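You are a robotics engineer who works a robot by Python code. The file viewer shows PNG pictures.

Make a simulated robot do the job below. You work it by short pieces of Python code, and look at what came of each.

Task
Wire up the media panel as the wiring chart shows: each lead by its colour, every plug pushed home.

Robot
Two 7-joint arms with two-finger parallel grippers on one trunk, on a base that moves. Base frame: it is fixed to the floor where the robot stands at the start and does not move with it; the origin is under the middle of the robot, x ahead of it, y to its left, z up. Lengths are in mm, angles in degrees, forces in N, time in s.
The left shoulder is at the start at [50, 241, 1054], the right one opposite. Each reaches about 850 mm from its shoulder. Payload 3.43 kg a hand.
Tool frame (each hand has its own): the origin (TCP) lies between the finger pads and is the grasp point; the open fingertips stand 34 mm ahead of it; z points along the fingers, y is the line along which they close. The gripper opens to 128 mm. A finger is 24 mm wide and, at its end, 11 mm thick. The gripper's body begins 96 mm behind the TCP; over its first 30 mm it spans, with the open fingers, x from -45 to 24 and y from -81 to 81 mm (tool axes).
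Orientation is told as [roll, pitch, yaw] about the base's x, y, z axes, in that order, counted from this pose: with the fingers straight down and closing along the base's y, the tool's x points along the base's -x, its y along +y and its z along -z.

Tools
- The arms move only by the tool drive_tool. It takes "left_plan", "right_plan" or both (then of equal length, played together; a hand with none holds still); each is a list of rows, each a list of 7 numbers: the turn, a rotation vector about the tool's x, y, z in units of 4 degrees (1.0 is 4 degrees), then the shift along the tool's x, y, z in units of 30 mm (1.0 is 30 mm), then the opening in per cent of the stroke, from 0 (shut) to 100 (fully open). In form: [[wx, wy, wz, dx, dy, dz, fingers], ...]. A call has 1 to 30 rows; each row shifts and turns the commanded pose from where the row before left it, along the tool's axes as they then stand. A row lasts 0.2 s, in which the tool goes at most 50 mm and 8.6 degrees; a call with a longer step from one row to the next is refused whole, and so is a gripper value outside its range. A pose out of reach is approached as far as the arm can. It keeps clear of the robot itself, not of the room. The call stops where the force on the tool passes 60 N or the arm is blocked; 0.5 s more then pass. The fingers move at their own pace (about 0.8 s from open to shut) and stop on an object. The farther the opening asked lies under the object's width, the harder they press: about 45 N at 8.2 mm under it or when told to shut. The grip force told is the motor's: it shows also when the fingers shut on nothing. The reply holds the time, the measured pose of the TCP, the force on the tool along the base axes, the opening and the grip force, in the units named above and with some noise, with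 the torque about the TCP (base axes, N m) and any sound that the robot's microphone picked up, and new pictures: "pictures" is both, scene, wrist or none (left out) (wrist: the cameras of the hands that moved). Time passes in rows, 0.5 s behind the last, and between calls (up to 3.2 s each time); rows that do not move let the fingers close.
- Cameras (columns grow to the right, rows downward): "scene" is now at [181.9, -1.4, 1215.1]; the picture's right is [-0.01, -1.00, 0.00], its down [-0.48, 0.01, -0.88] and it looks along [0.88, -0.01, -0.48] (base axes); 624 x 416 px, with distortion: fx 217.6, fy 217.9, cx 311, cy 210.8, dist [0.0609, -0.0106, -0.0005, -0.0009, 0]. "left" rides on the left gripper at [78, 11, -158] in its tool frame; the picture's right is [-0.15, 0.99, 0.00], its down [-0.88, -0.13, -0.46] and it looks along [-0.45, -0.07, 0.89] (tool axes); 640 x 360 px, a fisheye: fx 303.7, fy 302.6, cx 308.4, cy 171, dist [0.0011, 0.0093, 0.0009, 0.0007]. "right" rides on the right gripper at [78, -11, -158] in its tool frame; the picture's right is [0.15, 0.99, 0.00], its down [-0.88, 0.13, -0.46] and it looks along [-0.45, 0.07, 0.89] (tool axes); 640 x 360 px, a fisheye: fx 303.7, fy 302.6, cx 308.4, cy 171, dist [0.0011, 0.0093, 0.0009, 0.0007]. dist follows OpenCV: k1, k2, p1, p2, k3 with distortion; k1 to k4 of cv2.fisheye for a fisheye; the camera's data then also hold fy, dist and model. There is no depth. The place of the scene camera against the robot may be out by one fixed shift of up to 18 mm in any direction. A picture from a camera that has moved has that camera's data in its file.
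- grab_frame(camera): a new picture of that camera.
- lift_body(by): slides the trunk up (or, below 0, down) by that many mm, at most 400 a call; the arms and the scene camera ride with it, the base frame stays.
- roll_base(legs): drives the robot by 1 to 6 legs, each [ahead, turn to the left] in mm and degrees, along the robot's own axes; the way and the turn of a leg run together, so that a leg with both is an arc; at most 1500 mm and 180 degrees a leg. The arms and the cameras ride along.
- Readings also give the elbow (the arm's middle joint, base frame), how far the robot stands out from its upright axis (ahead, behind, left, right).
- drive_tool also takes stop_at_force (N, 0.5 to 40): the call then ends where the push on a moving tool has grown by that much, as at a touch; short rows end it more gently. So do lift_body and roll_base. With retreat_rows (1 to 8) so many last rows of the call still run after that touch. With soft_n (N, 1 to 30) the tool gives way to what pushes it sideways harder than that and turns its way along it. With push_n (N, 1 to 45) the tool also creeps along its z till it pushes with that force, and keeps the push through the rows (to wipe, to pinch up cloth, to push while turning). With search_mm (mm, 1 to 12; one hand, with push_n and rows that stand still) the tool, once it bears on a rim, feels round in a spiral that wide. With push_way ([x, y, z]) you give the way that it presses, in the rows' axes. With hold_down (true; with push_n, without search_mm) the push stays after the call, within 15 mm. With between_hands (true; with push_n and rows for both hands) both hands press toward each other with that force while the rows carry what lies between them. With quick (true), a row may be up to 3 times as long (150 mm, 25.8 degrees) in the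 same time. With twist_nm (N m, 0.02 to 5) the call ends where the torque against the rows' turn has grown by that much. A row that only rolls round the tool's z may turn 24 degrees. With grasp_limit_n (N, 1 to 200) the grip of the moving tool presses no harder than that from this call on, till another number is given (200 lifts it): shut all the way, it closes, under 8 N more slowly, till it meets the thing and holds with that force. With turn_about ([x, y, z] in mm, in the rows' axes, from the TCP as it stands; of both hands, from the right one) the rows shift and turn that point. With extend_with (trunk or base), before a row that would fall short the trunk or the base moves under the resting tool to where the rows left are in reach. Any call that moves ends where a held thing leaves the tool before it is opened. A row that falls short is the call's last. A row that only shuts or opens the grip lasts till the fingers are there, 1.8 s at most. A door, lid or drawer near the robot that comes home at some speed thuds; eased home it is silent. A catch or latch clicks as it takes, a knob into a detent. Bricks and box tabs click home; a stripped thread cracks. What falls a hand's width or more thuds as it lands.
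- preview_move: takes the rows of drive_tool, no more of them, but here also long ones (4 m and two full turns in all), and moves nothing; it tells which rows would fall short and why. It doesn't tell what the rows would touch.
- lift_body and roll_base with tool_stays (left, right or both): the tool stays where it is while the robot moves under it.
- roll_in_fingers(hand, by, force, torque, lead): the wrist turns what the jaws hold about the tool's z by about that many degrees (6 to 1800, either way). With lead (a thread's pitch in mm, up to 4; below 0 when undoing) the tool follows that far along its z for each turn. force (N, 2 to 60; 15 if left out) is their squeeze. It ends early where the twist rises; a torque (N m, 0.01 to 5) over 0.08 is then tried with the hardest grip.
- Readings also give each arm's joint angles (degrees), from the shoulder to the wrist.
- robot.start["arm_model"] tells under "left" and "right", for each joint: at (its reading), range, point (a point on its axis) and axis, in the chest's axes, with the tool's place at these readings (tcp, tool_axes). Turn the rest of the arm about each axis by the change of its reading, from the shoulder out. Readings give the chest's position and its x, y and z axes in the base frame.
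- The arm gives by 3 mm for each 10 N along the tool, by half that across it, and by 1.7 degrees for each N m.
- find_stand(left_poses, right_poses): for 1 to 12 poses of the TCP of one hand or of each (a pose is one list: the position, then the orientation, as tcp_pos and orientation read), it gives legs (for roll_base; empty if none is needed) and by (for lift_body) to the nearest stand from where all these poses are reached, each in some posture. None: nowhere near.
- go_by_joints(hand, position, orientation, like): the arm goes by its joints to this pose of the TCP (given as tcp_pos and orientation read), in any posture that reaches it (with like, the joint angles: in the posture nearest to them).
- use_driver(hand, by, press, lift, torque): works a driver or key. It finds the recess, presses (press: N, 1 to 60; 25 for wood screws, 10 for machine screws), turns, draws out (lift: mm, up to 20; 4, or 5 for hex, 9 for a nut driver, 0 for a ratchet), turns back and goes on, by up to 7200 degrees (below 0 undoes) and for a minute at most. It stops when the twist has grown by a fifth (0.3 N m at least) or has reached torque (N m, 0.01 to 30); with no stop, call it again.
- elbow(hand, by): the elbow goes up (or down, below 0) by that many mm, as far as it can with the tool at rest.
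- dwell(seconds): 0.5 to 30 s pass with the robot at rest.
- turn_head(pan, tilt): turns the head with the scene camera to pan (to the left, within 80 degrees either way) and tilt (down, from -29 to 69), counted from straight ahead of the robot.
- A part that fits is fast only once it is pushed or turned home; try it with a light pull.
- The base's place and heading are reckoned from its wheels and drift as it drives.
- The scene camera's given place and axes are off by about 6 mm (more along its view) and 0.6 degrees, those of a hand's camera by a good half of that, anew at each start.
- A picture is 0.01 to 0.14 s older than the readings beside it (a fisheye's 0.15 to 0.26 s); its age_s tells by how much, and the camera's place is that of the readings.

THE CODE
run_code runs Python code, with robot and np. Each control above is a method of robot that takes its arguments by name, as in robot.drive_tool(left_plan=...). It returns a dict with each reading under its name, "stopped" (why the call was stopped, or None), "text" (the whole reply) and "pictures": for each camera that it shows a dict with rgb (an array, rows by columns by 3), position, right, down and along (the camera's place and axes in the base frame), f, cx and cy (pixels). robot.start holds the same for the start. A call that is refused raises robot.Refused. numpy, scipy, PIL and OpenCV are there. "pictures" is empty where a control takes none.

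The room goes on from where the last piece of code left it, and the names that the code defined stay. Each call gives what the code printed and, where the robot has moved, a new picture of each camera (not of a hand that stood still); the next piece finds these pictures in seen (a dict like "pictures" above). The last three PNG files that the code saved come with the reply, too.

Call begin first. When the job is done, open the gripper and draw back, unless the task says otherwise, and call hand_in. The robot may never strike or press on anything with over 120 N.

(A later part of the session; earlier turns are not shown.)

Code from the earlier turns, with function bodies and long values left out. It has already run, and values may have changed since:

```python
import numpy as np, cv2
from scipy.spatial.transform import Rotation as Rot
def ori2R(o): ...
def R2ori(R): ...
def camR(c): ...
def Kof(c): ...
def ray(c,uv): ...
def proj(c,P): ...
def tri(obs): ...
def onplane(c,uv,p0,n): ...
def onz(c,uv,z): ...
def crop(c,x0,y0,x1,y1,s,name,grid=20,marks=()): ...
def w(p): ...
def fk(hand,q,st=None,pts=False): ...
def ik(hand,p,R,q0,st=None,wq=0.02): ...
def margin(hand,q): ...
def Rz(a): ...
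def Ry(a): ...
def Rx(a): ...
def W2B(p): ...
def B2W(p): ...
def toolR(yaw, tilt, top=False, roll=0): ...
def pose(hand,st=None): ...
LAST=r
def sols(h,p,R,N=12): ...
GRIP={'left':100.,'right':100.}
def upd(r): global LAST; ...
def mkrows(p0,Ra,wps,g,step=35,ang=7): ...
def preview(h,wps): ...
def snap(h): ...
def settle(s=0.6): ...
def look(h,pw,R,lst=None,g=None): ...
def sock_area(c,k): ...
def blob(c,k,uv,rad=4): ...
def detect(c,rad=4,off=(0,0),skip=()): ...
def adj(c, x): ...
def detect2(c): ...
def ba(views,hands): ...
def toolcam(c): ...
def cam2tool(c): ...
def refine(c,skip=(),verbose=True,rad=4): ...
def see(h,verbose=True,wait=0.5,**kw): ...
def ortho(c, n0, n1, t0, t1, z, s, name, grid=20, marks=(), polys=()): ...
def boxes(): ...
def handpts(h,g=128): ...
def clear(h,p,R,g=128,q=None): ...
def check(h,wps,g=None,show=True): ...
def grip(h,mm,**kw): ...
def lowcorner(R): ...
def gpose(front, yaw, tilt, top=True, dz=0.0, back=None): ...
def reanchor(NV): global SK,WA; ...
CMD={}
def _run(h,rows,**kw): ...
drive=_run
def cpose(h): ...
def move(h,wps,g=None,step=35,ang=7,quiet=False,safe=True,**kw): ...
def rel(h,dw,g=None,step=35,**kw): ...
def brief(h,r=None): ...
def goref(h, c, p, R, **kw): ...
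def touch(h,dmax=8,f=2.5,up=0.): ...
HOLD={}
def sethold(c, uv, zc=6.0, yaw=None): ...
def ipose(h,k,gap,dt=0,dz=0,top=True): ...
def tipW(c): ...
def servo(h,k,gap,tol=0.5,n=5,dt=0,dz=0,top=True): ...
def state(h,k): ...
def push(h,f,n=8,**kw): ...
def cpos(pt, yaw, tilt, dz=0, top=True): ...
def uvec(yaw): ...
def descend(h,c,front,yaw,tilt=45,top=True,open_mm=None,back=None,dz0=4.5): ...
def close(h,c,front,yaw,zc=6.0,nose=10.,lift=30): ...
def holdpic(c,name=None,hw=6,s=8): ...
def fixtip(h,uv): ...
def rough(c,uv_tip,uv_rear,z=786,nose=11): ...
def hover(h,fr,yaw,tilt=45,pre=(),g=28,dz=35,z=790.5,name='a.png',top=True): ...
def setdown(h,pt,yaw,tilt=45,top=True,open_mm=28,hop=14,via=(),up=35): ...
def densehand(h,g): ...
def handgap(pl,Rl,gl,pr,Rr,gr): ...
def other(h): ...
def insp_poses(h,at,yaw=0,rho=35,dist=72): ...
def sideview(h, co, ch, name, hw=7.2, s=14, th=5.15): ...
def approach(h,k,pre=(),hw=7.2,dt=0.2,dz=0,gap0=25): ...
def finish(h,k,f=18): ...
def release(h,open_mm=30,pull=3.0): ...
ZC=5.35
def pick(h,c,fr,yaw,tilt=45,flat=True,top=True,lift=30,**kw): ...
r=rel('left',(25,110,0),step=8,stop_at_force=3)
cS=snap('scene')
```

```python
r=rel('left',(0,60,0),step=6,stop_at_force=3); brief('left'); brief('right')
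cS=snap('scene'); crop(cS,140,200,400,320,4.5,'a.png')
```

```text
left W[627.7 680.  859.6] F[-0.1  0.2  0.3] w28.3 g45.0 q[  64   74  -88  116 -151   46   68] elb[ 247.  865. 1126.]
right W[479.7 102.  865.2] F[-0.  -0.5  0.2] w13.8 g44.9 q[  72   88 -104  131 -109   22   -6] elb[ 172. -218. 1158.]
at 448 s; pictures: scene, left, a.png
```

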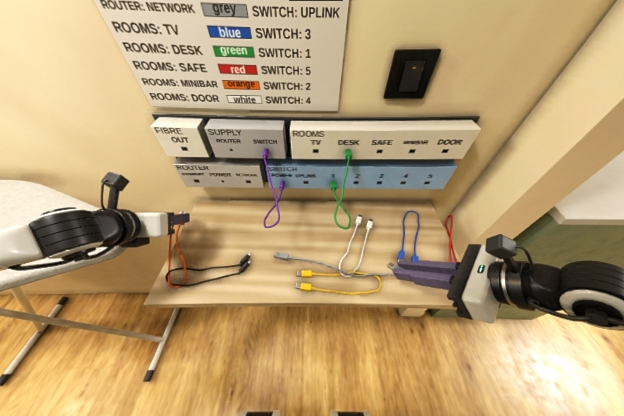

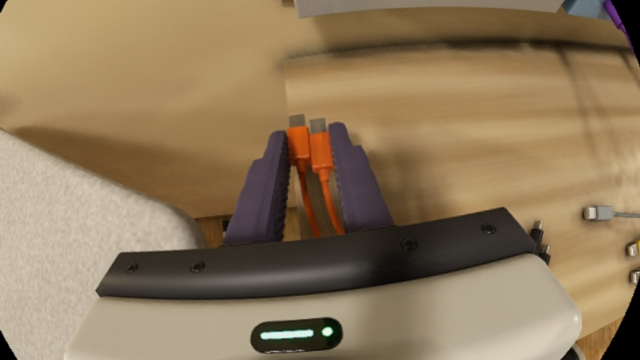

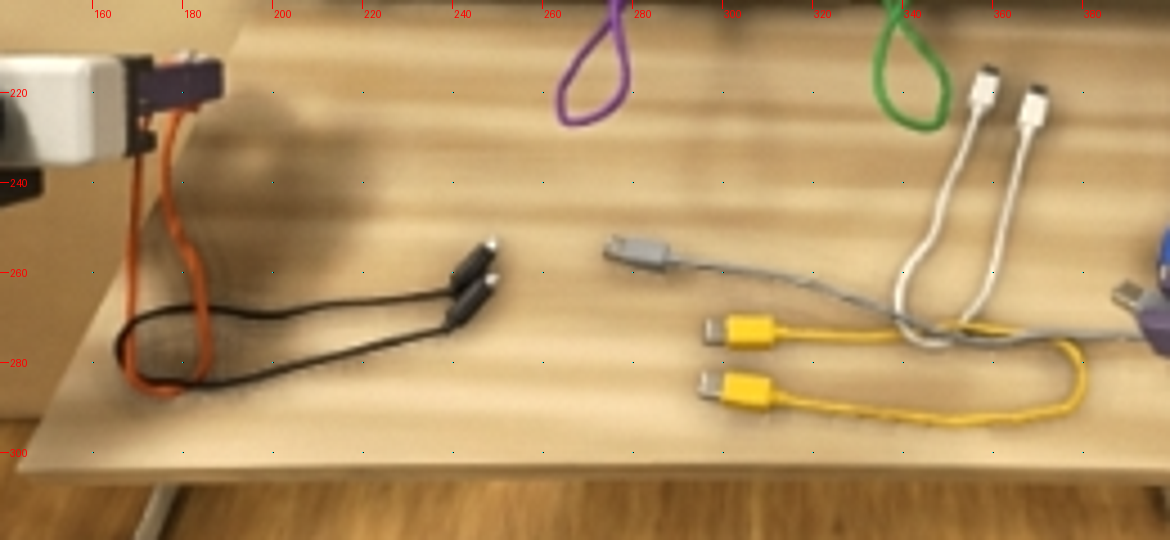

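```python
def pitchhold(h,deg,dup=0.):
    H=HOLD[h]; a=np.radians(deg); f=H['tip']-H['u']*H['nose']+H['up']*dup
    u=H['u']*np.cos(a)+H['up']*np.sin(a); up=H['up']*np.cos(a)-H['u']*np.sin(a)
    H.update(u=u,up=up,tip=f+u*H['nose'])
h='right'; pitchhold(h,-3)
d=approach(h,'uplink',pre=[(W2B((490,260,930)),toolR(40,45,True)),(W2B((540,335,950)),toolR(5,45,True))])
```

```text
check [(40.3, ('panel', 'finger')), (68.9, ('shelf', 'finger')), (80.8, ('wall', 'finger')), (121.6, ('panel', 'cam'))] ikerr 0.0 margin 1 q [  71.   14.  -85.  102. -156.   90.   85.]
servo 10 err [22.23 -1.41 -1.17] yaw 0.4 pitch -0.6 roll 0.2
servo 8 err [1.51 0.35 1.58] yaw -0.1 pitch 0.3 roll -0.3
servo 9 err [-0.33  0.42  0.48] yaw -0.1 pitch 0.4 roll -0.2
right W[680.6 333.9 929.4] F[-0.7  1.2  0.2] w13.8 g45.2 q[  83   13  -97   96 -147   80   92] elb[ 456.   44. 1131.] | stopped in row 18 (right hand): the force on the tool changed by as much as was asked; the commanded pose now lies on the row's line, as far along as the tool got
nose - socket [ 6.04 -0.05  0.36] 9 F [-0.18  2.56 -0.6 ]
at 465 s; pictures: scene, right, a.png
```

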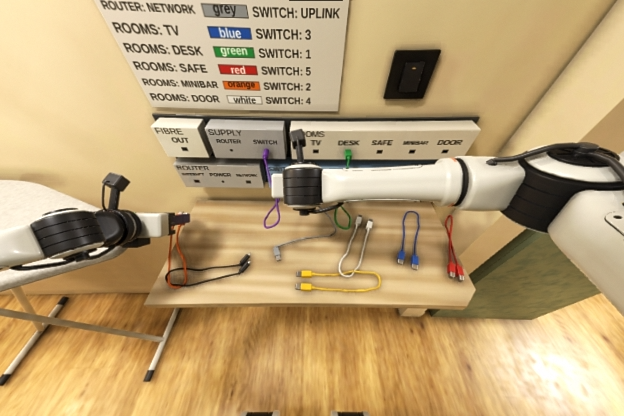

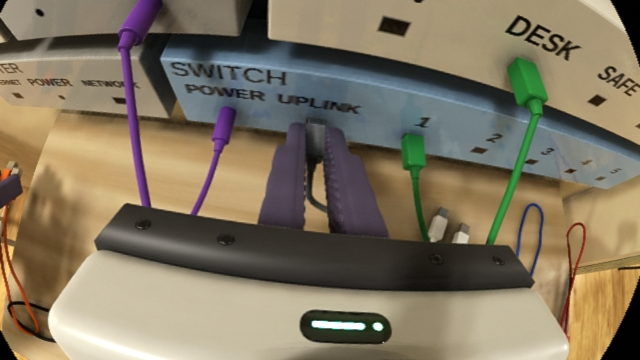

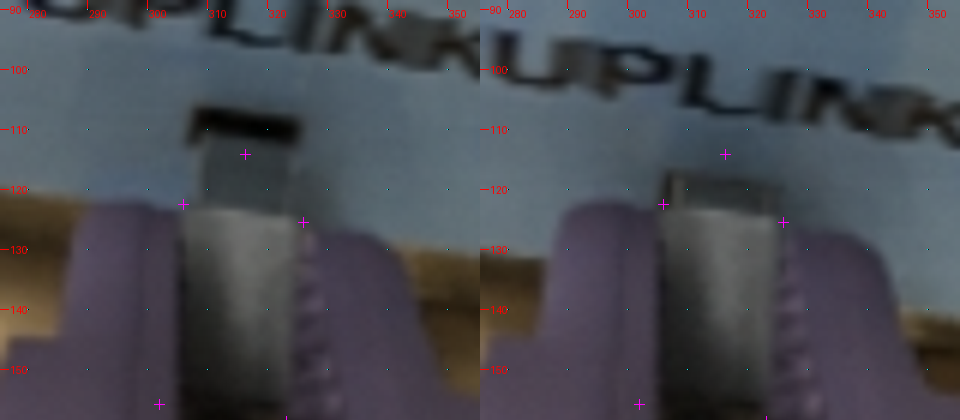

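```python
finish(h,'uplink')
move(h,[(W2B((560,335,1000)),toolR(0,45,True)),(W2B((500,340,960)),toolR(10,35,True))],g=60,quiet=True)
c=see(h); ortho(c,450,700,260,560,786,3,'b.png')
```

```text
right W[687.5 334.6 929.3] F[-18.4  -1.5   1.5] w13.8 g44.8 q[  83   13  -96   94 -146   79   90] elb[ 455.   42. 1129.] | heard: snap
nose - socket [11.57  0.06  0.22] 8 F [-18.17  -1.21   2.4 ]
pull [ 4.46  3.81 -1.4 ] moved [-0.61 -0.72 -0.1 ] []
re-push [-10.3    0.75   1.2 ]
right W[687.4 333.3 930.5] F[ 0.3 -0.2 -0.4] w29.6 g0.0 q[  82   13  -96   95 -147   79   91] elb[ 452.   41. 1128.]
pic 136 sockets ['s5', 's4', 's3', 'minibar'] res 0.12 x [ 0.19  0.09  0.6  -0.07 -0.03  0.01] tcpW [502.01 339.77 959.75] read [502.57 340.96 959.7 ]
at 481 s; pictures: scene, right, a.png, b.png
```

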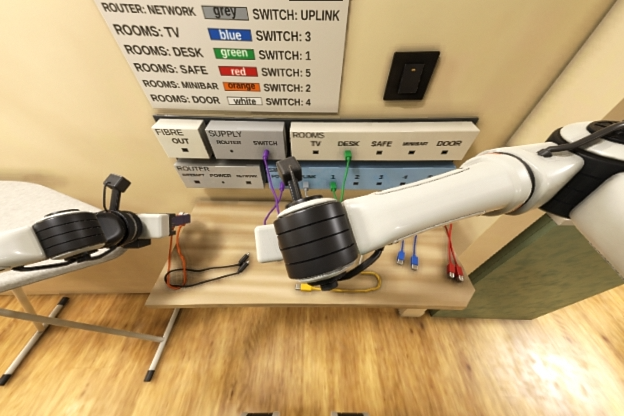

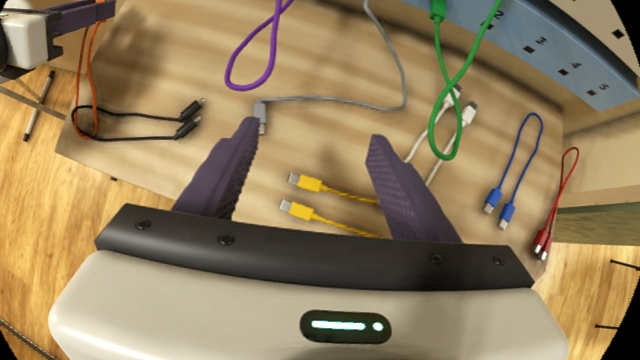

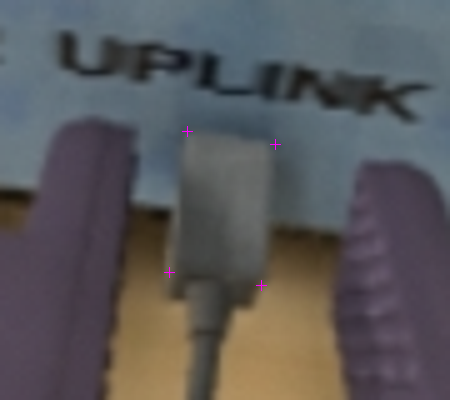

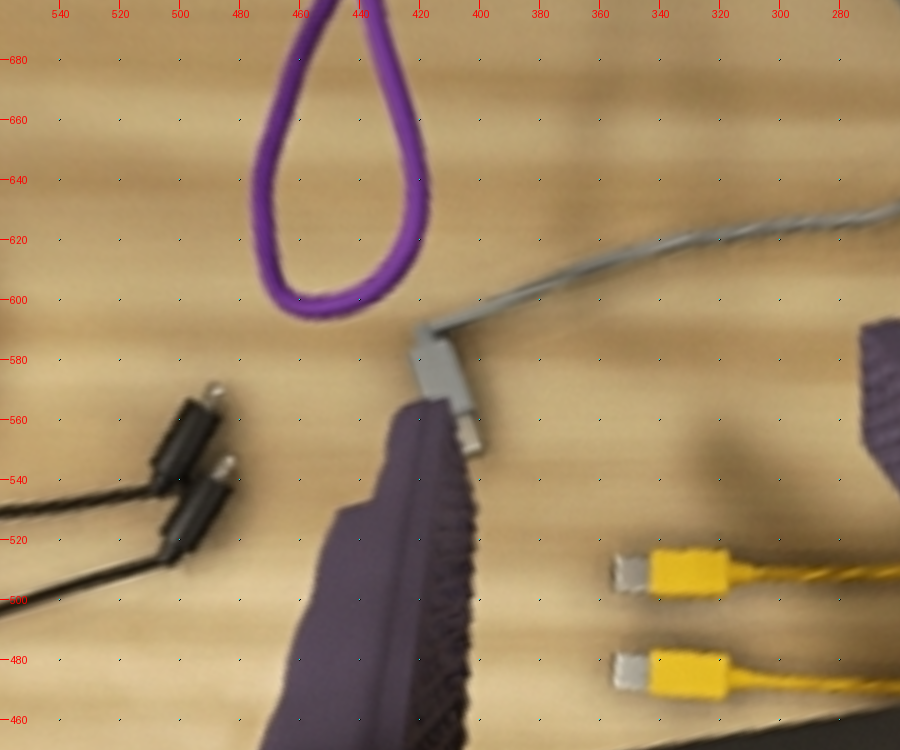

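```python
move('right',[(W2B((490,200,960)),toolR(20,35,True))],quiet=True)
h='left'
move(h,[cpos((630,590),0,45,35)],step=8,quiet=True)
setdown(h,(630,570),0,open_mm=50,up=45)
move(h,[(W2B((520,570,900)),toolR(0,25,True)),(W2B((490,570,880)),toolR(0,20,True))],g=100,quiet=True)
c=see(h); ortho(c,430,680,380,700,785,3.6,'a.png')
```

```text
right W[491.8 207.2 957.9] F[-0.2  0.7 -0.5] w77.1 g0.0 q[  87   51  -94  144 -130   79   77] elb[ 355. -137. 1164.] | right hand out of reach, approached as far as the arm can: row 5 (row 5: joint 4 at its end (1 is at the shoulder); short by 5.0 mm and 0.0 degrees)
   err 7.7 mm 0.6 deg
touch True corner [632.31 572.33 779.29] F [-0.42 -0.66 -0.7 ]
pic 137 sockets [] res 0.00 x [0. 0. 0. 0. 0. 0.] tcpW [488.91 570.44 880.18] read [490.54 569.89 882.1 ]
at 497 s; pictures: scene, right, left, a.png
```

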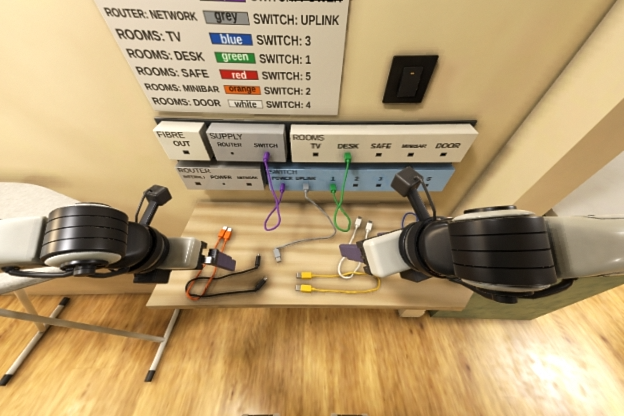

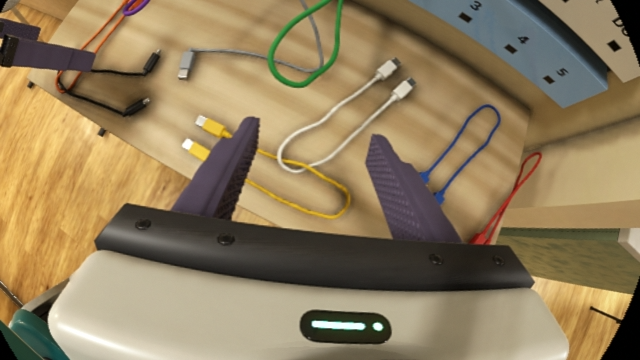

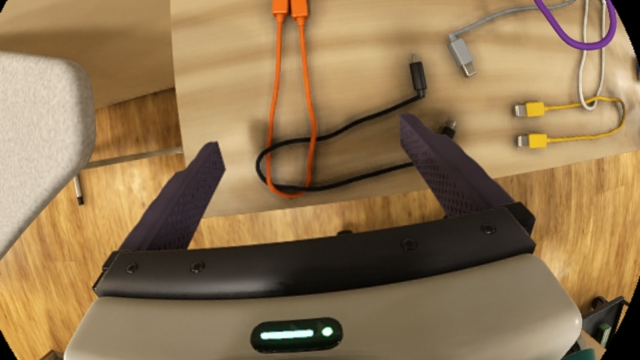

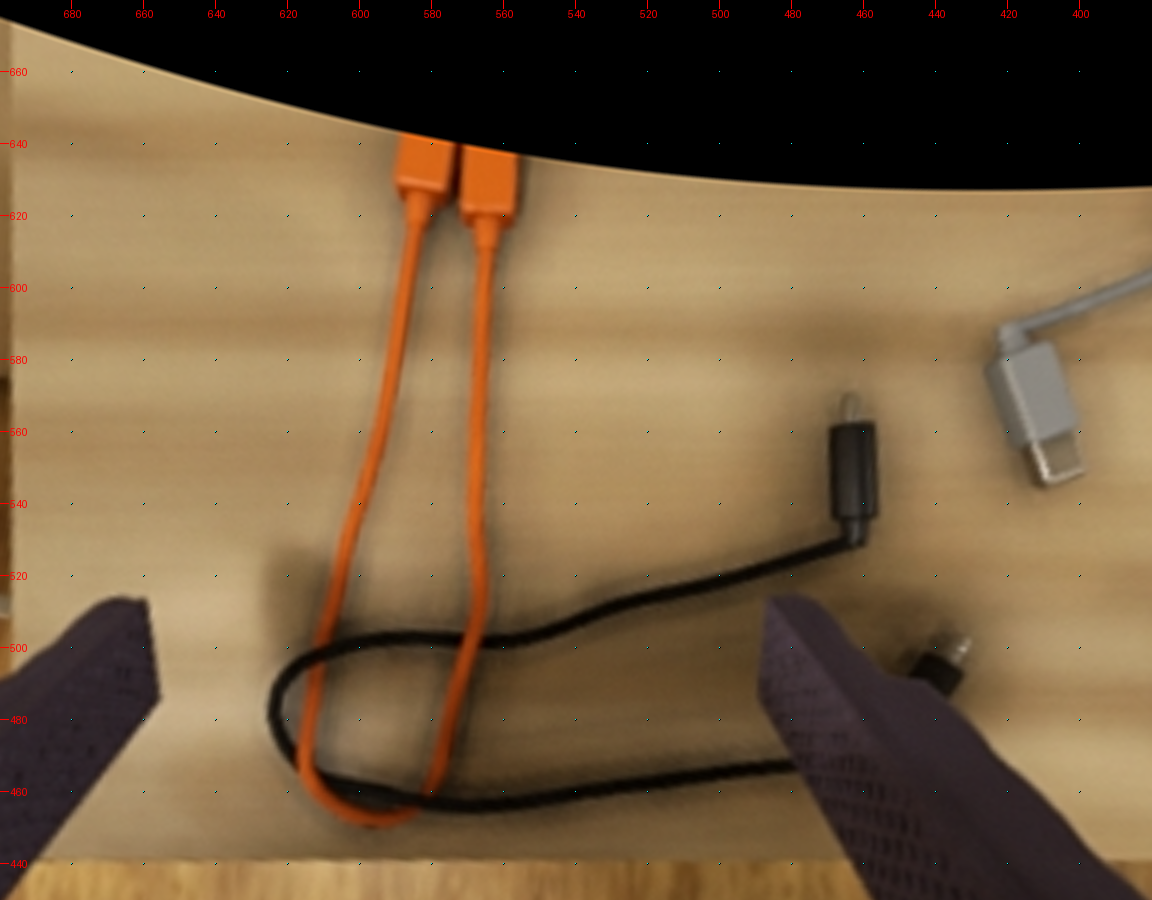

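```python
h='left'
move(h,[(W2B((540,566,880)),toolR(0,40,True)),cpos((600,565),0,45,30)],g=11/1.28,quiet=True)
c=see(h); ortho(c,570,660,525,615,785,7,'a.png',grid=10)
```

```text
pic 138 sockets [] res 0.00 x [0. 0. 0. 0. 0. 0.] tcpW [585.5  562.47 841.29] read [584.2  561.39 842.  ]
at 500 s; pictures: scene, left, a.png
```

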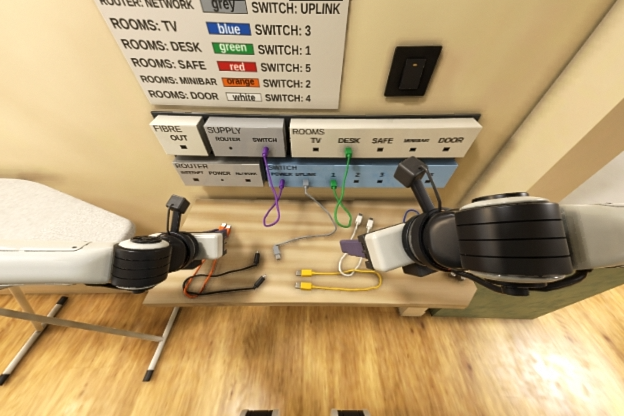

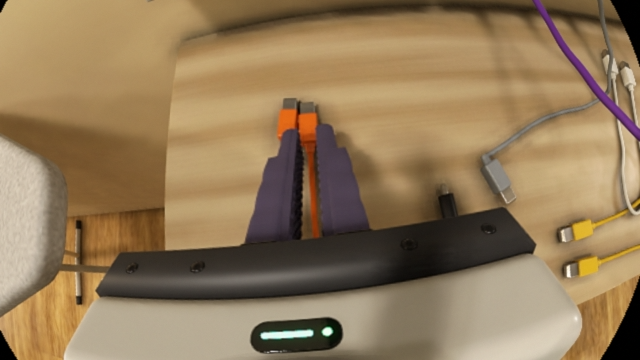

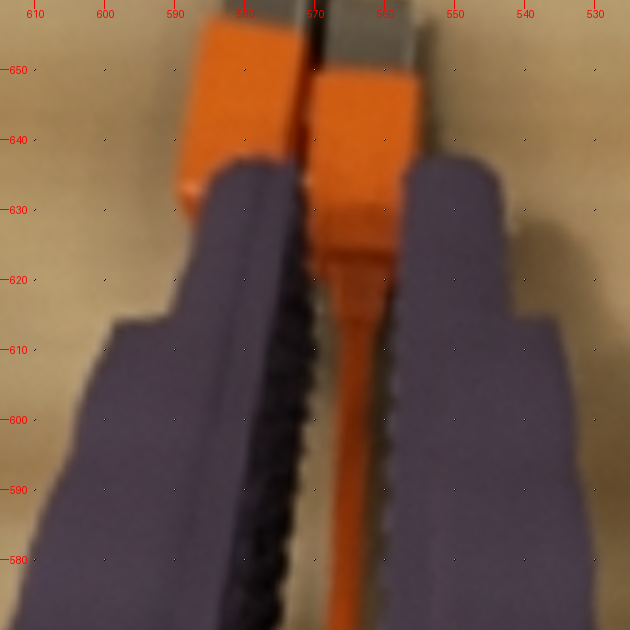

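```python
c=descend(h,c,(603,564.3),0,back=0)
grip(h,0); brief(h)
move(h,[cpos((597,545),0,45,4),cpos((583,515),5,45,4)],step=5,quiet=True)
touch(h); grip(h,14); rel(h,(0,0,45),step=10)
move(h,[(W2B((520,520,900)),toolR(0,25,True)),(W2B((500,520,880)),toolR(0,20,True))],g=100,quiet=True)
c=see(h); ortho(c,430,680,380,700,785,3.3,'a.png')
```

```text
left W[585.1 561.3 836.9] F[0.1 0.  0.3] w10.8 g0.1 q[  84   56 -118  126 -163   64   99] elb[ 338.  817. 1137.] | left hand out of reach, approached as far as the arm can: row 1 (row 1: joint 5 at its end (1 is at the shoulder); short by 4.0 mm and 1.0 degrees)
   err 10.9 mm 0.7 deg
touch False corner [607.05 565.36 781.68] F [-0.4  -1.07 -0.3 ]
corner [605.44 565.91 781.58] front ahead -2.4 left -1.6 0
left W[592.5 564.4 814.5] F[0.1 0.8 1.1] w2.2 g45.4 q[  84   54 -120  122 -163   61   99] elb[ 344.  812. 1129.]
left W[569.  515.6 822. ] F[ 0.1 -0.1 -0.1] w2.1 g45.1 q[  86   40 -125  125 -162   76  114] elb[ 395.  760. 1137.]
   err 6.0 mm 0.7 deg
touch False corner [582.28 515.58 781.72] F [-0.78 -1.19  2.2 ]
pic 141 sockets [] res 0.00 x [0. 0. 0. 0. 0. 0.] tcpW [498.   523.38 879.41] read [497.48 522.8  877.9 ]
at 515 s; pictures: scene, left, a.png
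```

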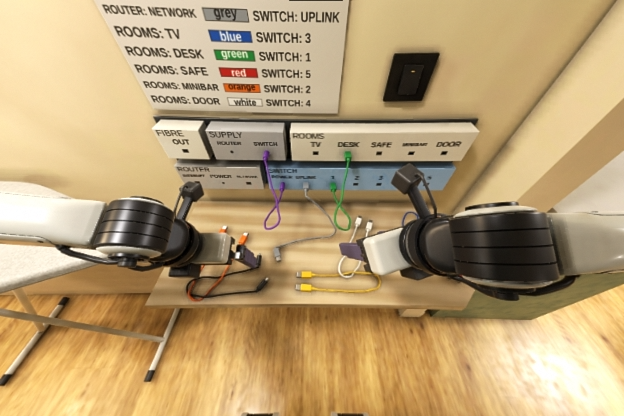

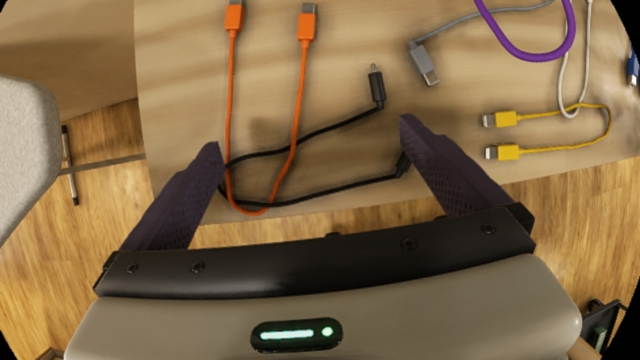

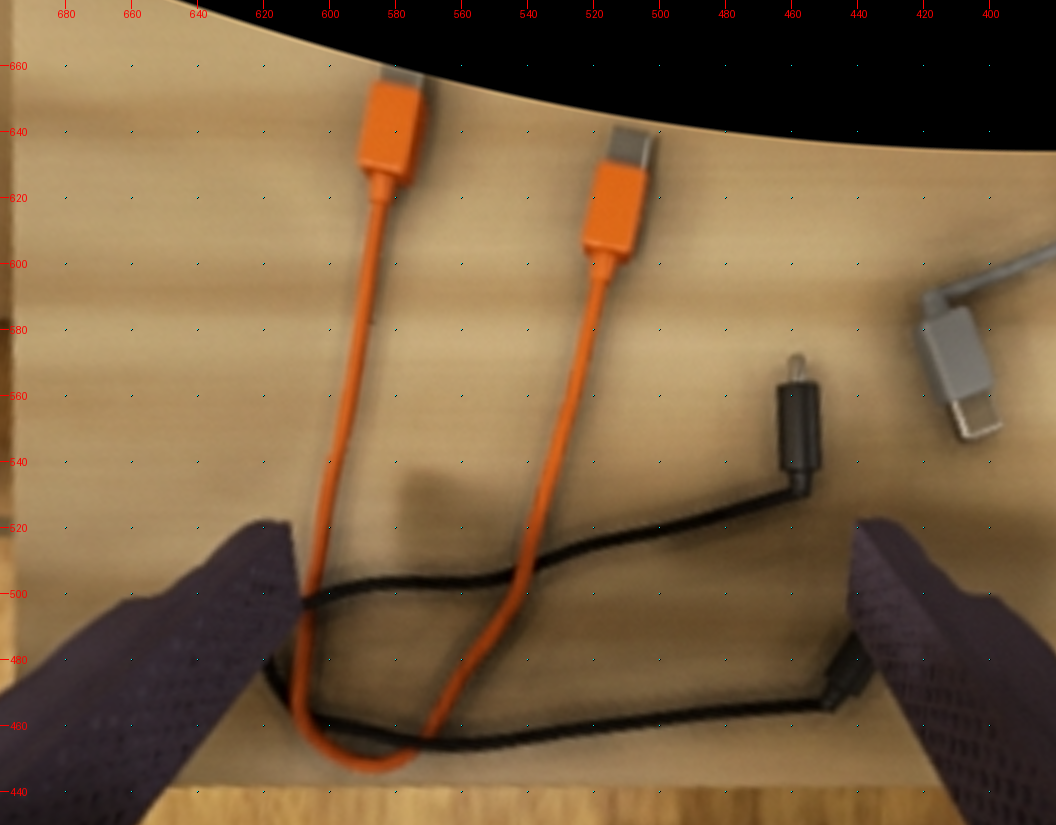

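```python
move('right',[(W2B((520,120,990)),toolR(20,35,True))],quiet=True)
r=upd(robot.lift_body(by=-50,tool_stays='both')); CMD.clear(); brief('left'); brief('right'); print(r['chest position'])
c=hover('left',(491,433),-35,g=28,z=786,pre=[(W2B((500,480,880)),toolR(-20,35,True))])
```

```text
left W[497.5 522.2 879.5] F[0.7 0.3 0.3] w127.9 g0.1 q[ 106   52 -114  134 -111   72   86] elb[ 351.  805. 1180.]
right W[520.2 121.9 988.6] F[-0.7 -0.7 -0.1] w77.1 g0.0 q[  99   71  -86  140 -106   73   52] elb[ 268. -198. 1149.]
[194.9, 286.5, 1128.6]
check [(35.0, ('shelf', 'finger')), (104.2, ('shelf', 'body')), (159.2, ('board', 'arm')), (166.4, ('shelf', 'wrist'))] ikerr 13.5 margin 0 q [  88.   61. -121.  144. -162.   49.   74.]
left W[493.1 475.3 869.8] F[-0.6  0.5 -0.4] w27.6 g0.0 q[  98   56 -118  144 -144   62   81] elb[ 337.  818. 1148.] | left hand out of reach, approached as far as the arm can: row 5 (row 5: joint 4 at its end (1 is at the shoulder); short by 5.0 mm and 2.0 degrees)
   err 44.0 mm 13.6 deg
Traceback (most recent call last):
  File "code78", line 4, in <module>
    c=hover('left',(491,433),-35,g=28,z=786,pre=[(W2B((500,480,880)),toolR(-20,35,True))])
  File "code52", line 7, in hover
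    check(h,way,g=g/1.28); move(h,way,g=g/1.28,step=20,quiet=True)
                           ~~~~^^^^^^^^^^^^^^^^^^^^^^^^^^^^^^^^^^^
RuntimeError: fell short
at 518 s; pictures: scene, right, left
```

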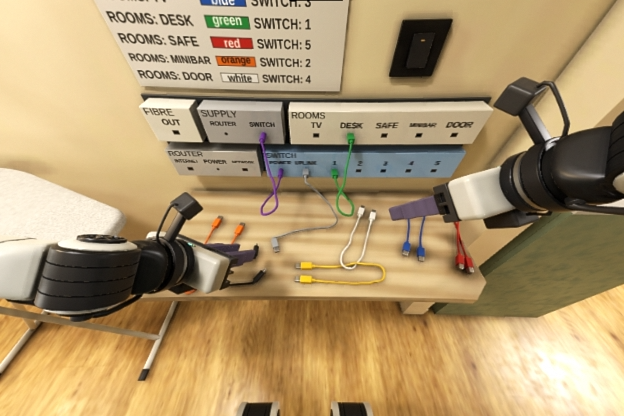

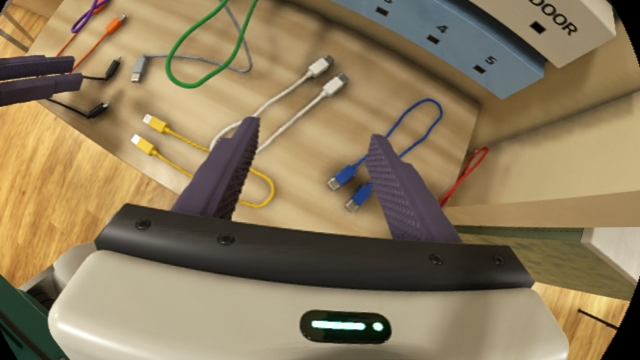

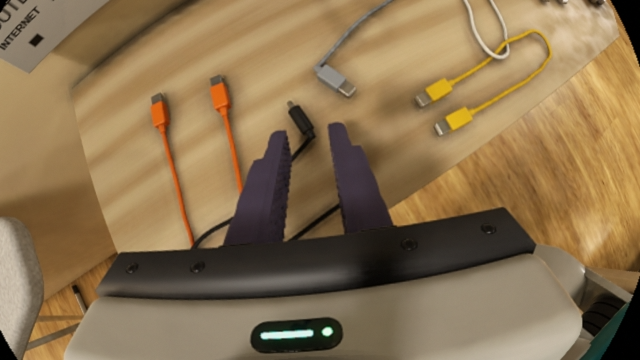

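```python
def move(h,wps,g=None,step=35,ang=7,quiet=False,safe=True,**kw):
    if g is not None: GRIP[h]=float(g)
    if safe:
        w,e=check(h,wps,g=max(GRIP[h],LAST[h+'_gripper_width']/1.28),show=False)
        bad=[x for x in w if x[0]<(-1.5 if x[1][1]=='finger' else 8)]
        if bad: raise RuntimeError('clearance '+str(bad))
        if e>5: raise RuntimeError('reach %.1f'%e)
    p0,Ra=cpose(h); rows=mkrows(p0,Ra,wps,GRIP[h],step,ang)
    for i in range(0,len(rows),30):
        r=drive(h,rows[i:i+30],**kw)
        if r['stopped']: brief(h); return r
    p1,R1=wps[-1]
    p,R=pose(h); e=np.linalg.norm(p-p1); ea=np.degrees(Rot.from_matrix(R.T@R1).magnitude())
    if not quiet or e>6 or ea>1.5 or 'out of reach' in r['text'] or 'heard' in r['text']: brief(h); print('   err %.1f mm %.1f deg'%(e,ea))
    if e>9 or ea>4: raise RuntimeError('fell short')
    return r
c=hover('left',(491,433),-53,g=30,z=786,pre=[(W2B((510,480,875)),toolR(-50,40,True))])
```

```text
check [(35.0, ('shelf', 'finger')), (103.6, ('shelf', 'body')), (155.6, ('shelf', 'wrist')), (159.7, ('board', 'arm'))] ikerr 0.0 margin 4 q [  95.   69. -125.  140. -144.   30.   43.]
pic 142 sockets ['network'] res 0.03 x [ 0.36 -1.09 -0.1   0.05  0.01  0.07] tcpW [471.11 462.1  846.4 ] read [470.94 461.21 846.6 ]
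at 521 s; pictures: scene, left, a.png
```

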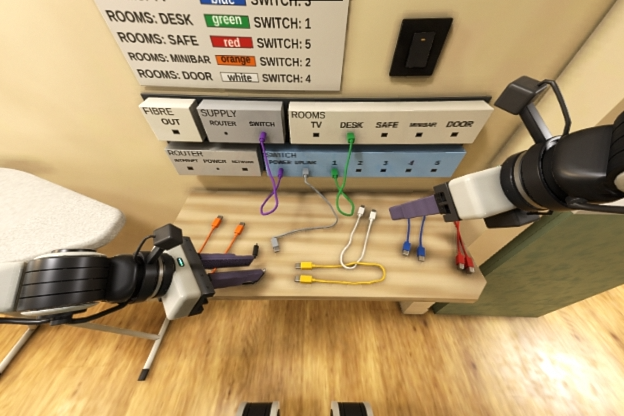

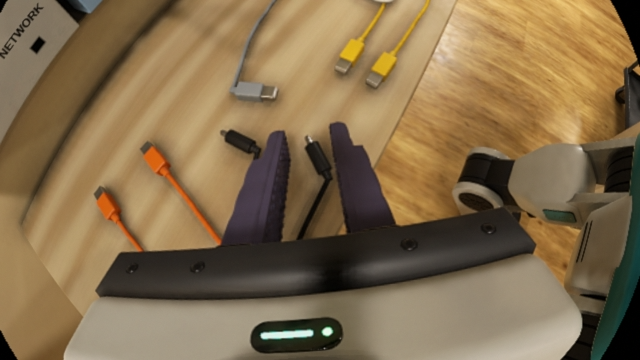

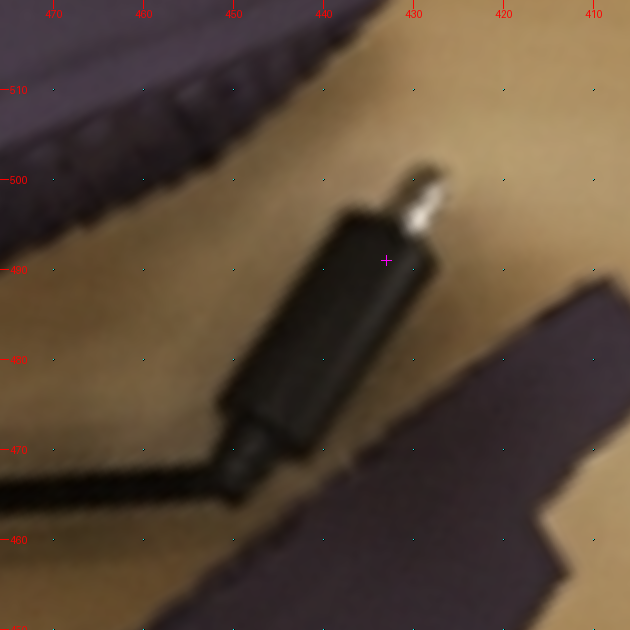

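```python
h='left'
for y in (-40,-44,-47,-50):
    print(y,check(h,[gpose((490.4,429.3),y,45,True,13),gpose((490.4,429.3),y,45,True,0),gpose((490.4,429.3),y,45,True,30)],show=False)[1])
yaw=-47; fr=np.array([493.3,432.7])-19.5*uvec(-34)[:2]+19.5*uvec(yaw)[:2]
c2=pick(h,c,fr,yaw,flat=False,lift=20)
```

```text
-40 4.747761899597307
-44 0.01655494900883237
-47 0.014114391792968113
-50 0.010850110504069643
touch True corner [476.6  441.44 779.87] F [0.07 0.13 0.  ]
corner [476.67 443.41 778.66] front ahead 19.7 left 0.5 0
left W[466.  452.8 812.4] F[ 0.1 -0.1  0.6] w11.4 g44.9 q[  76   66 -113  139 -160   38   55] elb[ 284.  848. 1084.]
width 11.4 F [-0.09  0.29 -0.3 ]
at 528 s; pictures: scene, left, a.png
```

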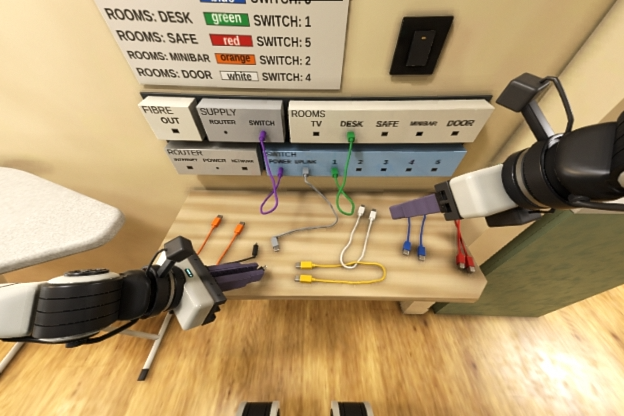

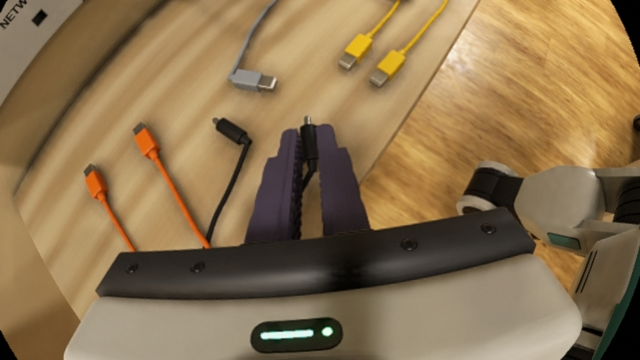

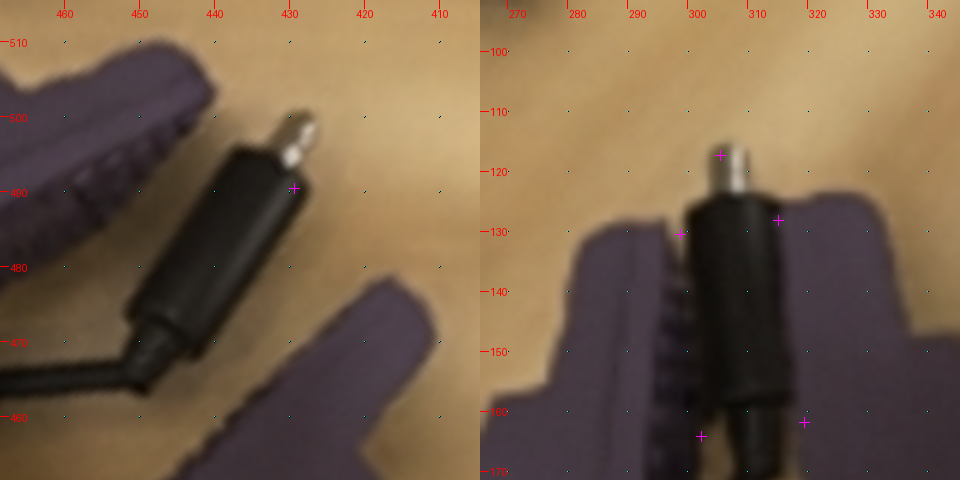

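```python
fixtip(h,(306.7,115.4))
way=[cpos((510,470),-50,45,80),cpos((560,560),-45,45,130),cpos((560,660),-40,45,120)]
check(h,way); move(h,way,step=10,quiet=True)
cS=snap('scene'); crop(cS,110,180,330,310,5,'a.png')
```

```text
tip shift [1.05 0.94 1.05]
check [(49.5, ('shelf', 'finger')), (98.6, ('board', 'body')), (112.6, ('board', 'finger')), (118.1, ('shelf', 'body'))] ikerr 0.0 margin 4 q [ 103.   95. -107.  120.  -78.   44.  -22.]
at 534 s; pictures: scene, left, a.png
```

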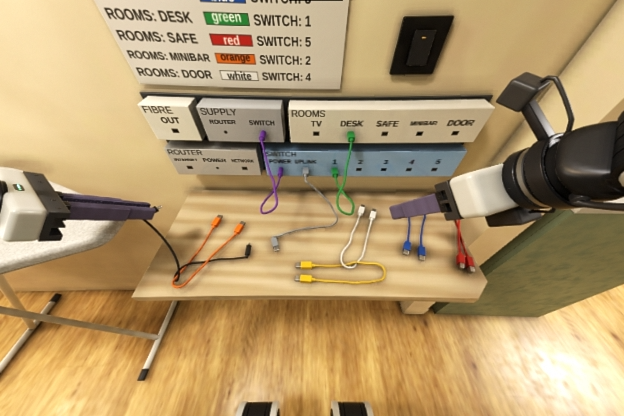

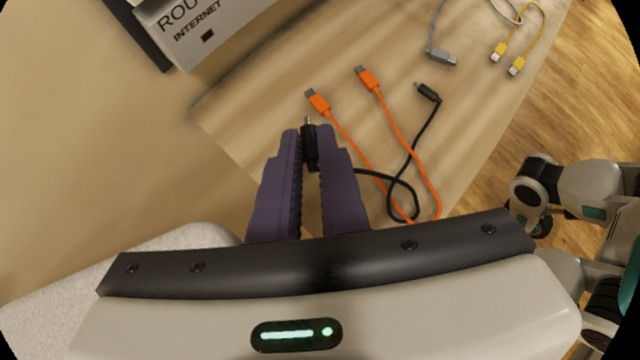

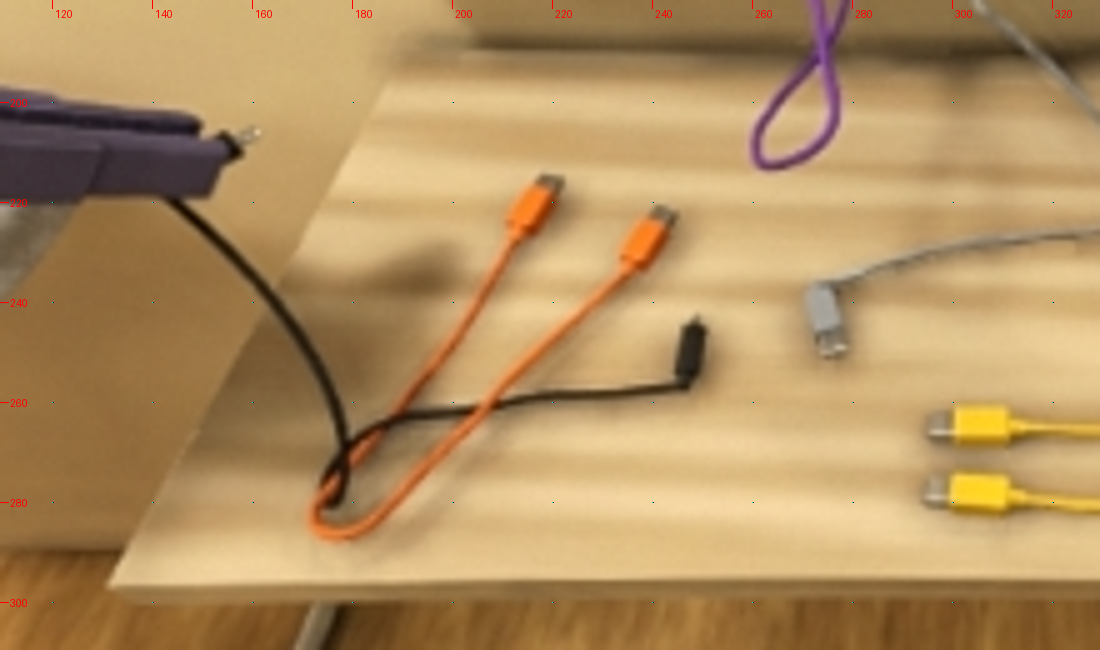

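```python
cL=see('left',verbose=False)
fr,yaw=rough(cL,(359.5,67),(378,93),z=787,nose=12)
h='right'; y=yaw+24
fv=fr-14*uvec(yaw)[:2]+14*uvec(y)[:2]
pre=[(W2B((480,300,960)),toolR(30,40,True)),(W2B((490,490,900)),toolR(y,42,True)),gpose(fv-40*uvec(y)[:2],y,42,True,45)]
way=pre+[gpose(fv,y,42,True,35),gpose(fv,y,42,True,0)]
check(h,way,g=28); preview(h,way); print([handgap(*pose('left'),12,p,R,36) for p,R in way])
```

```text
front [625.68 510.45] yaw -20.5 len 45.1
check [(0.0, ('shelf', 'finger')), (74.5, ('shelf', 'body')), (109.3, ('panel', 'finger')), (122.8, ('shelf', 'wrist'))] ikerr 0.0 margin 1 q [  78.  -20. -105.   71. -140.   79.   99.]
right hand would fall short: row 8, 9 (row 8: the arm would meet the robot's body; short by 32.0 mm and 0.0 degrees; no clear posture reaches the last pose from here; it does with the tool turned by [11.0, -3.0, 10.0] degrees about the base axes; with extend_with the robot looks for a place from which the rows are in reach)
[np.float64(298.262430138388), np.float64(81.02900378741835), np.float64(62.6474679118764), np.float64(48.642426489422746), np.float64(51.50196057916183)]
at 535 s; pictures: scene
```

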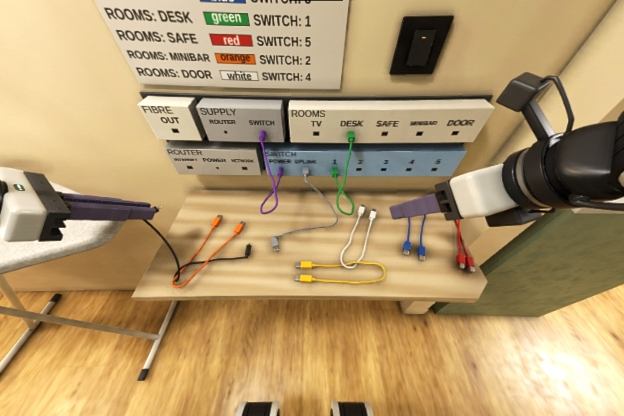

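```python
def pv(h,wps):
    p0,Ra=pose(h); rows=mkrows(p0,Ra,wps,GRIP[h],step=80,ang=15)
    return robot.preview_move(**{h+'_plan':rows})['text']
for y,tl in ((4,30),(4,35),(10,30),(10,38),(15,35),(20,40)):
    fv=fr-14*uvec(yaw)[:2]+14*uvec(y)[:2]
    way=[(W2B((480,300,960)),toolR(30,40,True)),(W2B((540,460,900)),toolR(y+10,tl,True)),gpose(fv,y,tl,True,35,back=17),gpose(fv,y,tl,True,0,back=17)]
    print(y,tl,pv(h,way)[:150])
print(robot.find_stand(right_poses=[[*map(float,gpose(fr,yaw,45)[0]),*map(float,R2ori(gpose(fr,yaw,45)[1]))]])['text'])
```

```text
4 30 right hand would fall short: row 8, 9 (row 8: the arm would meet the robot's body; short by 6.0 mm and 1.0 degrees; no clear posture reaches the last 
4 35 right hand would fall short: row 8, 9 (row 8: the arm would meet the robot's body; short by 3.0 mm and 0.0 degrees; no clear posture reaches the last 
10 30 every row is in reach
10 38 every row is in reach
15 35 every row is in reach
20 40 every row is in reach
legs: [[0.0, -90.0], [-150.0, 0.0], [0.0, 90.0]]
by: 0.0
at 535 s; pictures: scene
```

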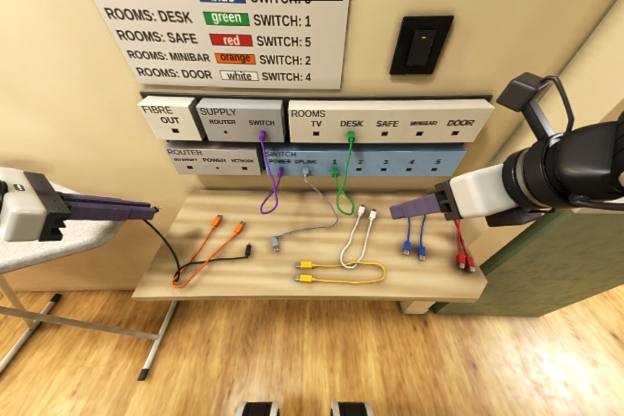

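```python
y=9; fv=fr-17*uvec(yaw)[:2]+17*uvec(y)[:2]
c=hover(h,fv,y,38,g=38,dz=30,pre=[(W2B((480,300,960)),toolR(30,40,True)),(W2B((500,440,900)),toolR(25,38,True))])
```

```text
check [(30.0, ('shelf', 'finger')), (109.5, ('panel', 'finger')), (112.1, ('shelf', 'body')), (136.2, ('wall', 'finger'))] ikerr 0.0 margin 1 q [  81.  -16.  -99.   74. -135.   79.   89.]
pic 148 sockets [] res 0.00 x [0. 0. 0. 0. 0. 0.] tcpW [594.58 513.28 846.83] read [595.26 514.24 845.7 ]
at 540 s; pictures: scene, right, a.png
```

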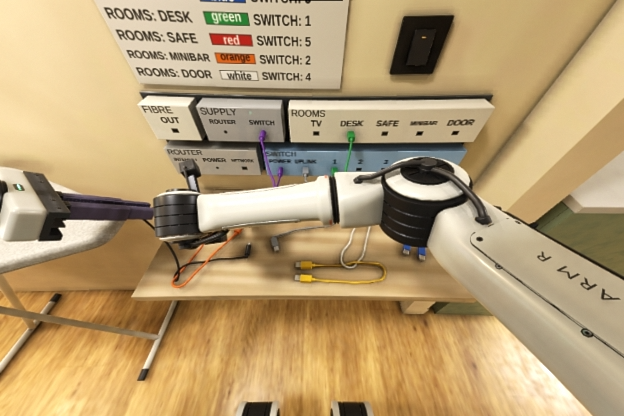

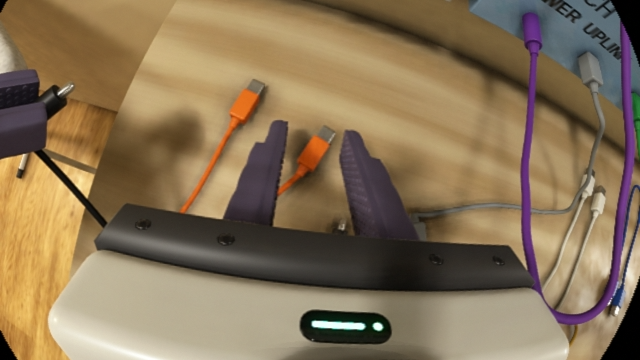

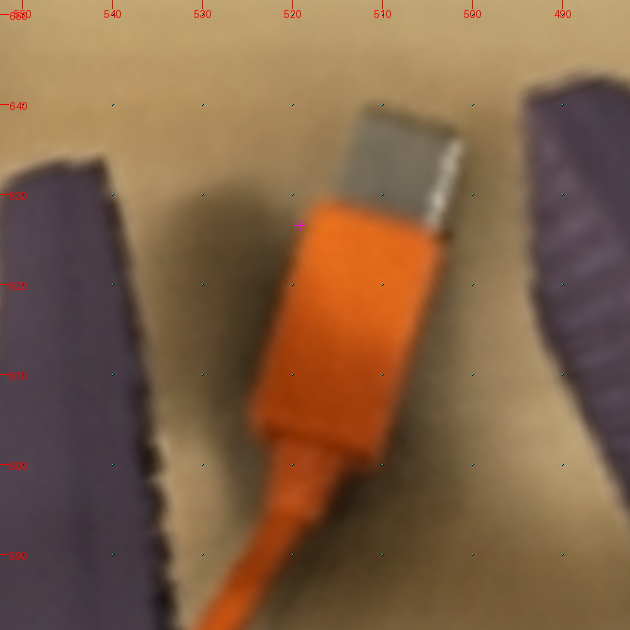

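```python
fr=np.array([627.5,510.]); yaw=-16
fv=fr-20*uvec(yaw)[:2]+20*uvec(y)[:2]
c=descend(h,c,fv,y,38,back=21)
lat=np.cross([0,0,1],uvec(y))
rel(h,-19*lat+[0,0,0.7],step=3); rel(h,11*lat,step=4)
c=see(h,verbose=False); cw=B2W(c['tcp2']+lowcorner(c['R2'])); print(cw)
ortho(c,580,650,475,545,790.5,9,'a.png',grid=10,marks=[cw])
```

```text
touch True corner [608.5  517.71 779.32] F [ 0.05 -0.82 -0.1 ]
corner [609.21 515.23 781.16] front ahead 19.1 left 0.4 0
[608.7  509.51 781.73]
at 548 s; pictures: scene, right, a.png
```

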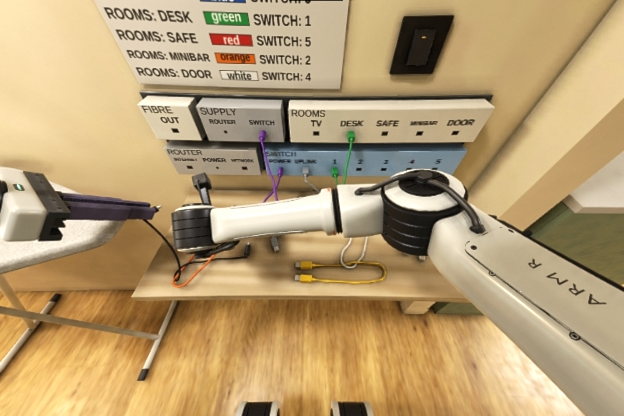

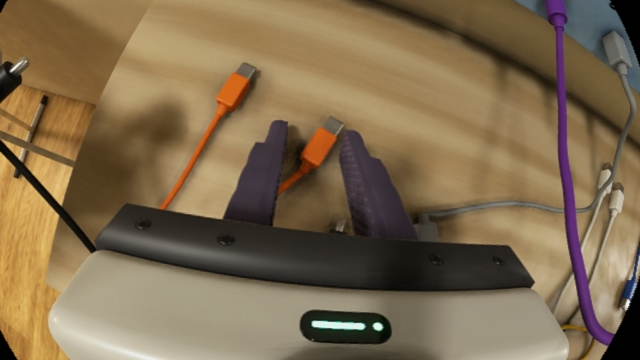

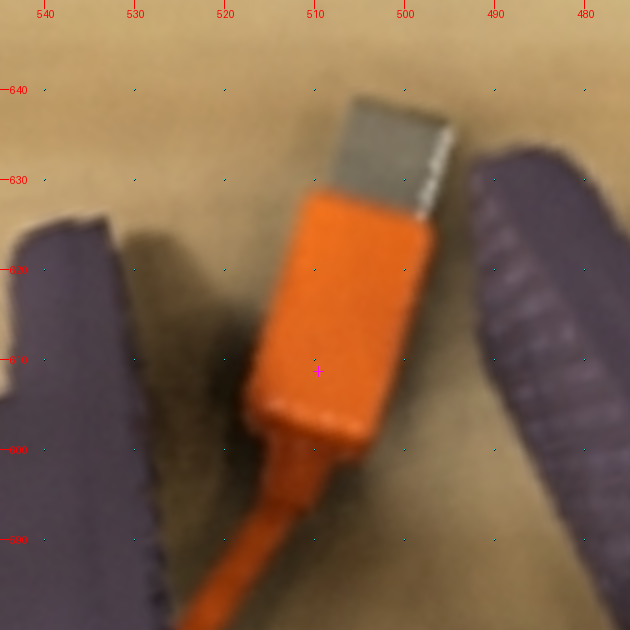

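```python
touch(h,dmax=4); c=see(h,verbose=False)
cw=B2W(c['tcp2']+lowcorner(c['R2'])); fv=cw[:2]+19*uvec(y)[:2]
c2=close(h,c,fv,y,zc=ZC,nose=12,lift=40); holdpic(c2,'a.png',s=6,hw=7.2)
```

```text
touch True corner [608.28 511.49 780.3 ] F [ 0.28 -0.54  0.5 ]
right W[597.1 509.7 814.6] F[-0.5  0.   0.9] w13.6 g44.7 q[  78  -15 -101   73 -138   76   90] elb[ 436.  189. 1061.]
width 13.6 F [-0.4  -1.07  0.  ]
at 552 s; pictures: scene, right, a.png
```

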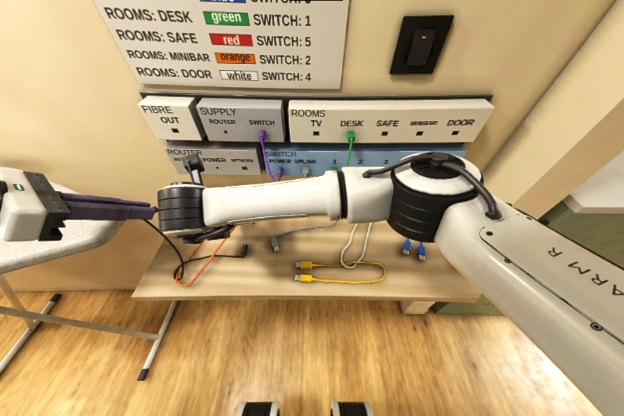

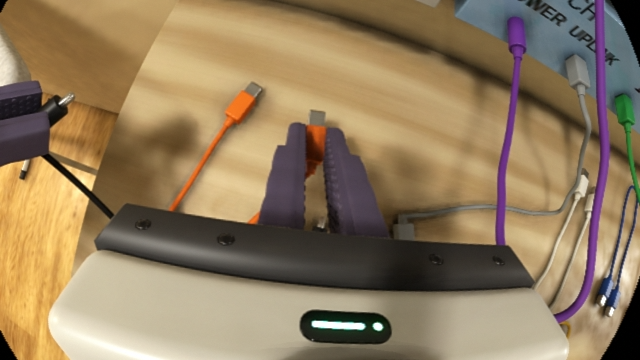

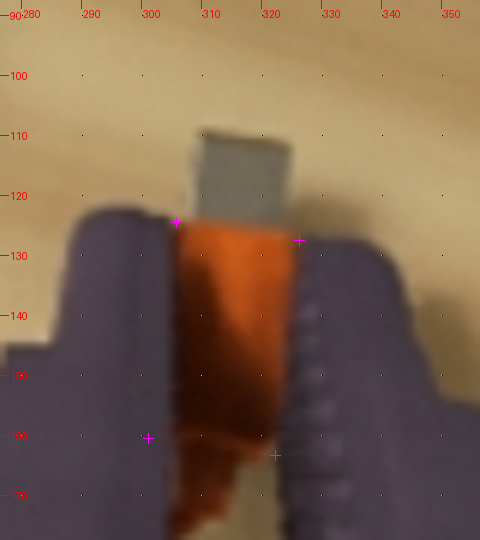

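```python
way=[cpos((550,490),20,38,70),cpos((500,400),40,38,90),cpos((490,320),50,38,90)]
print(pv(h,way)); move(h,way,step=10,quiet=True,stop_at_force=4)
cS=snap('scene'); crop(cS,110,180,350,310,5,'a.png')
```

```text
every row is in reach
at 563 s; pictures: scene, right, a.png
```

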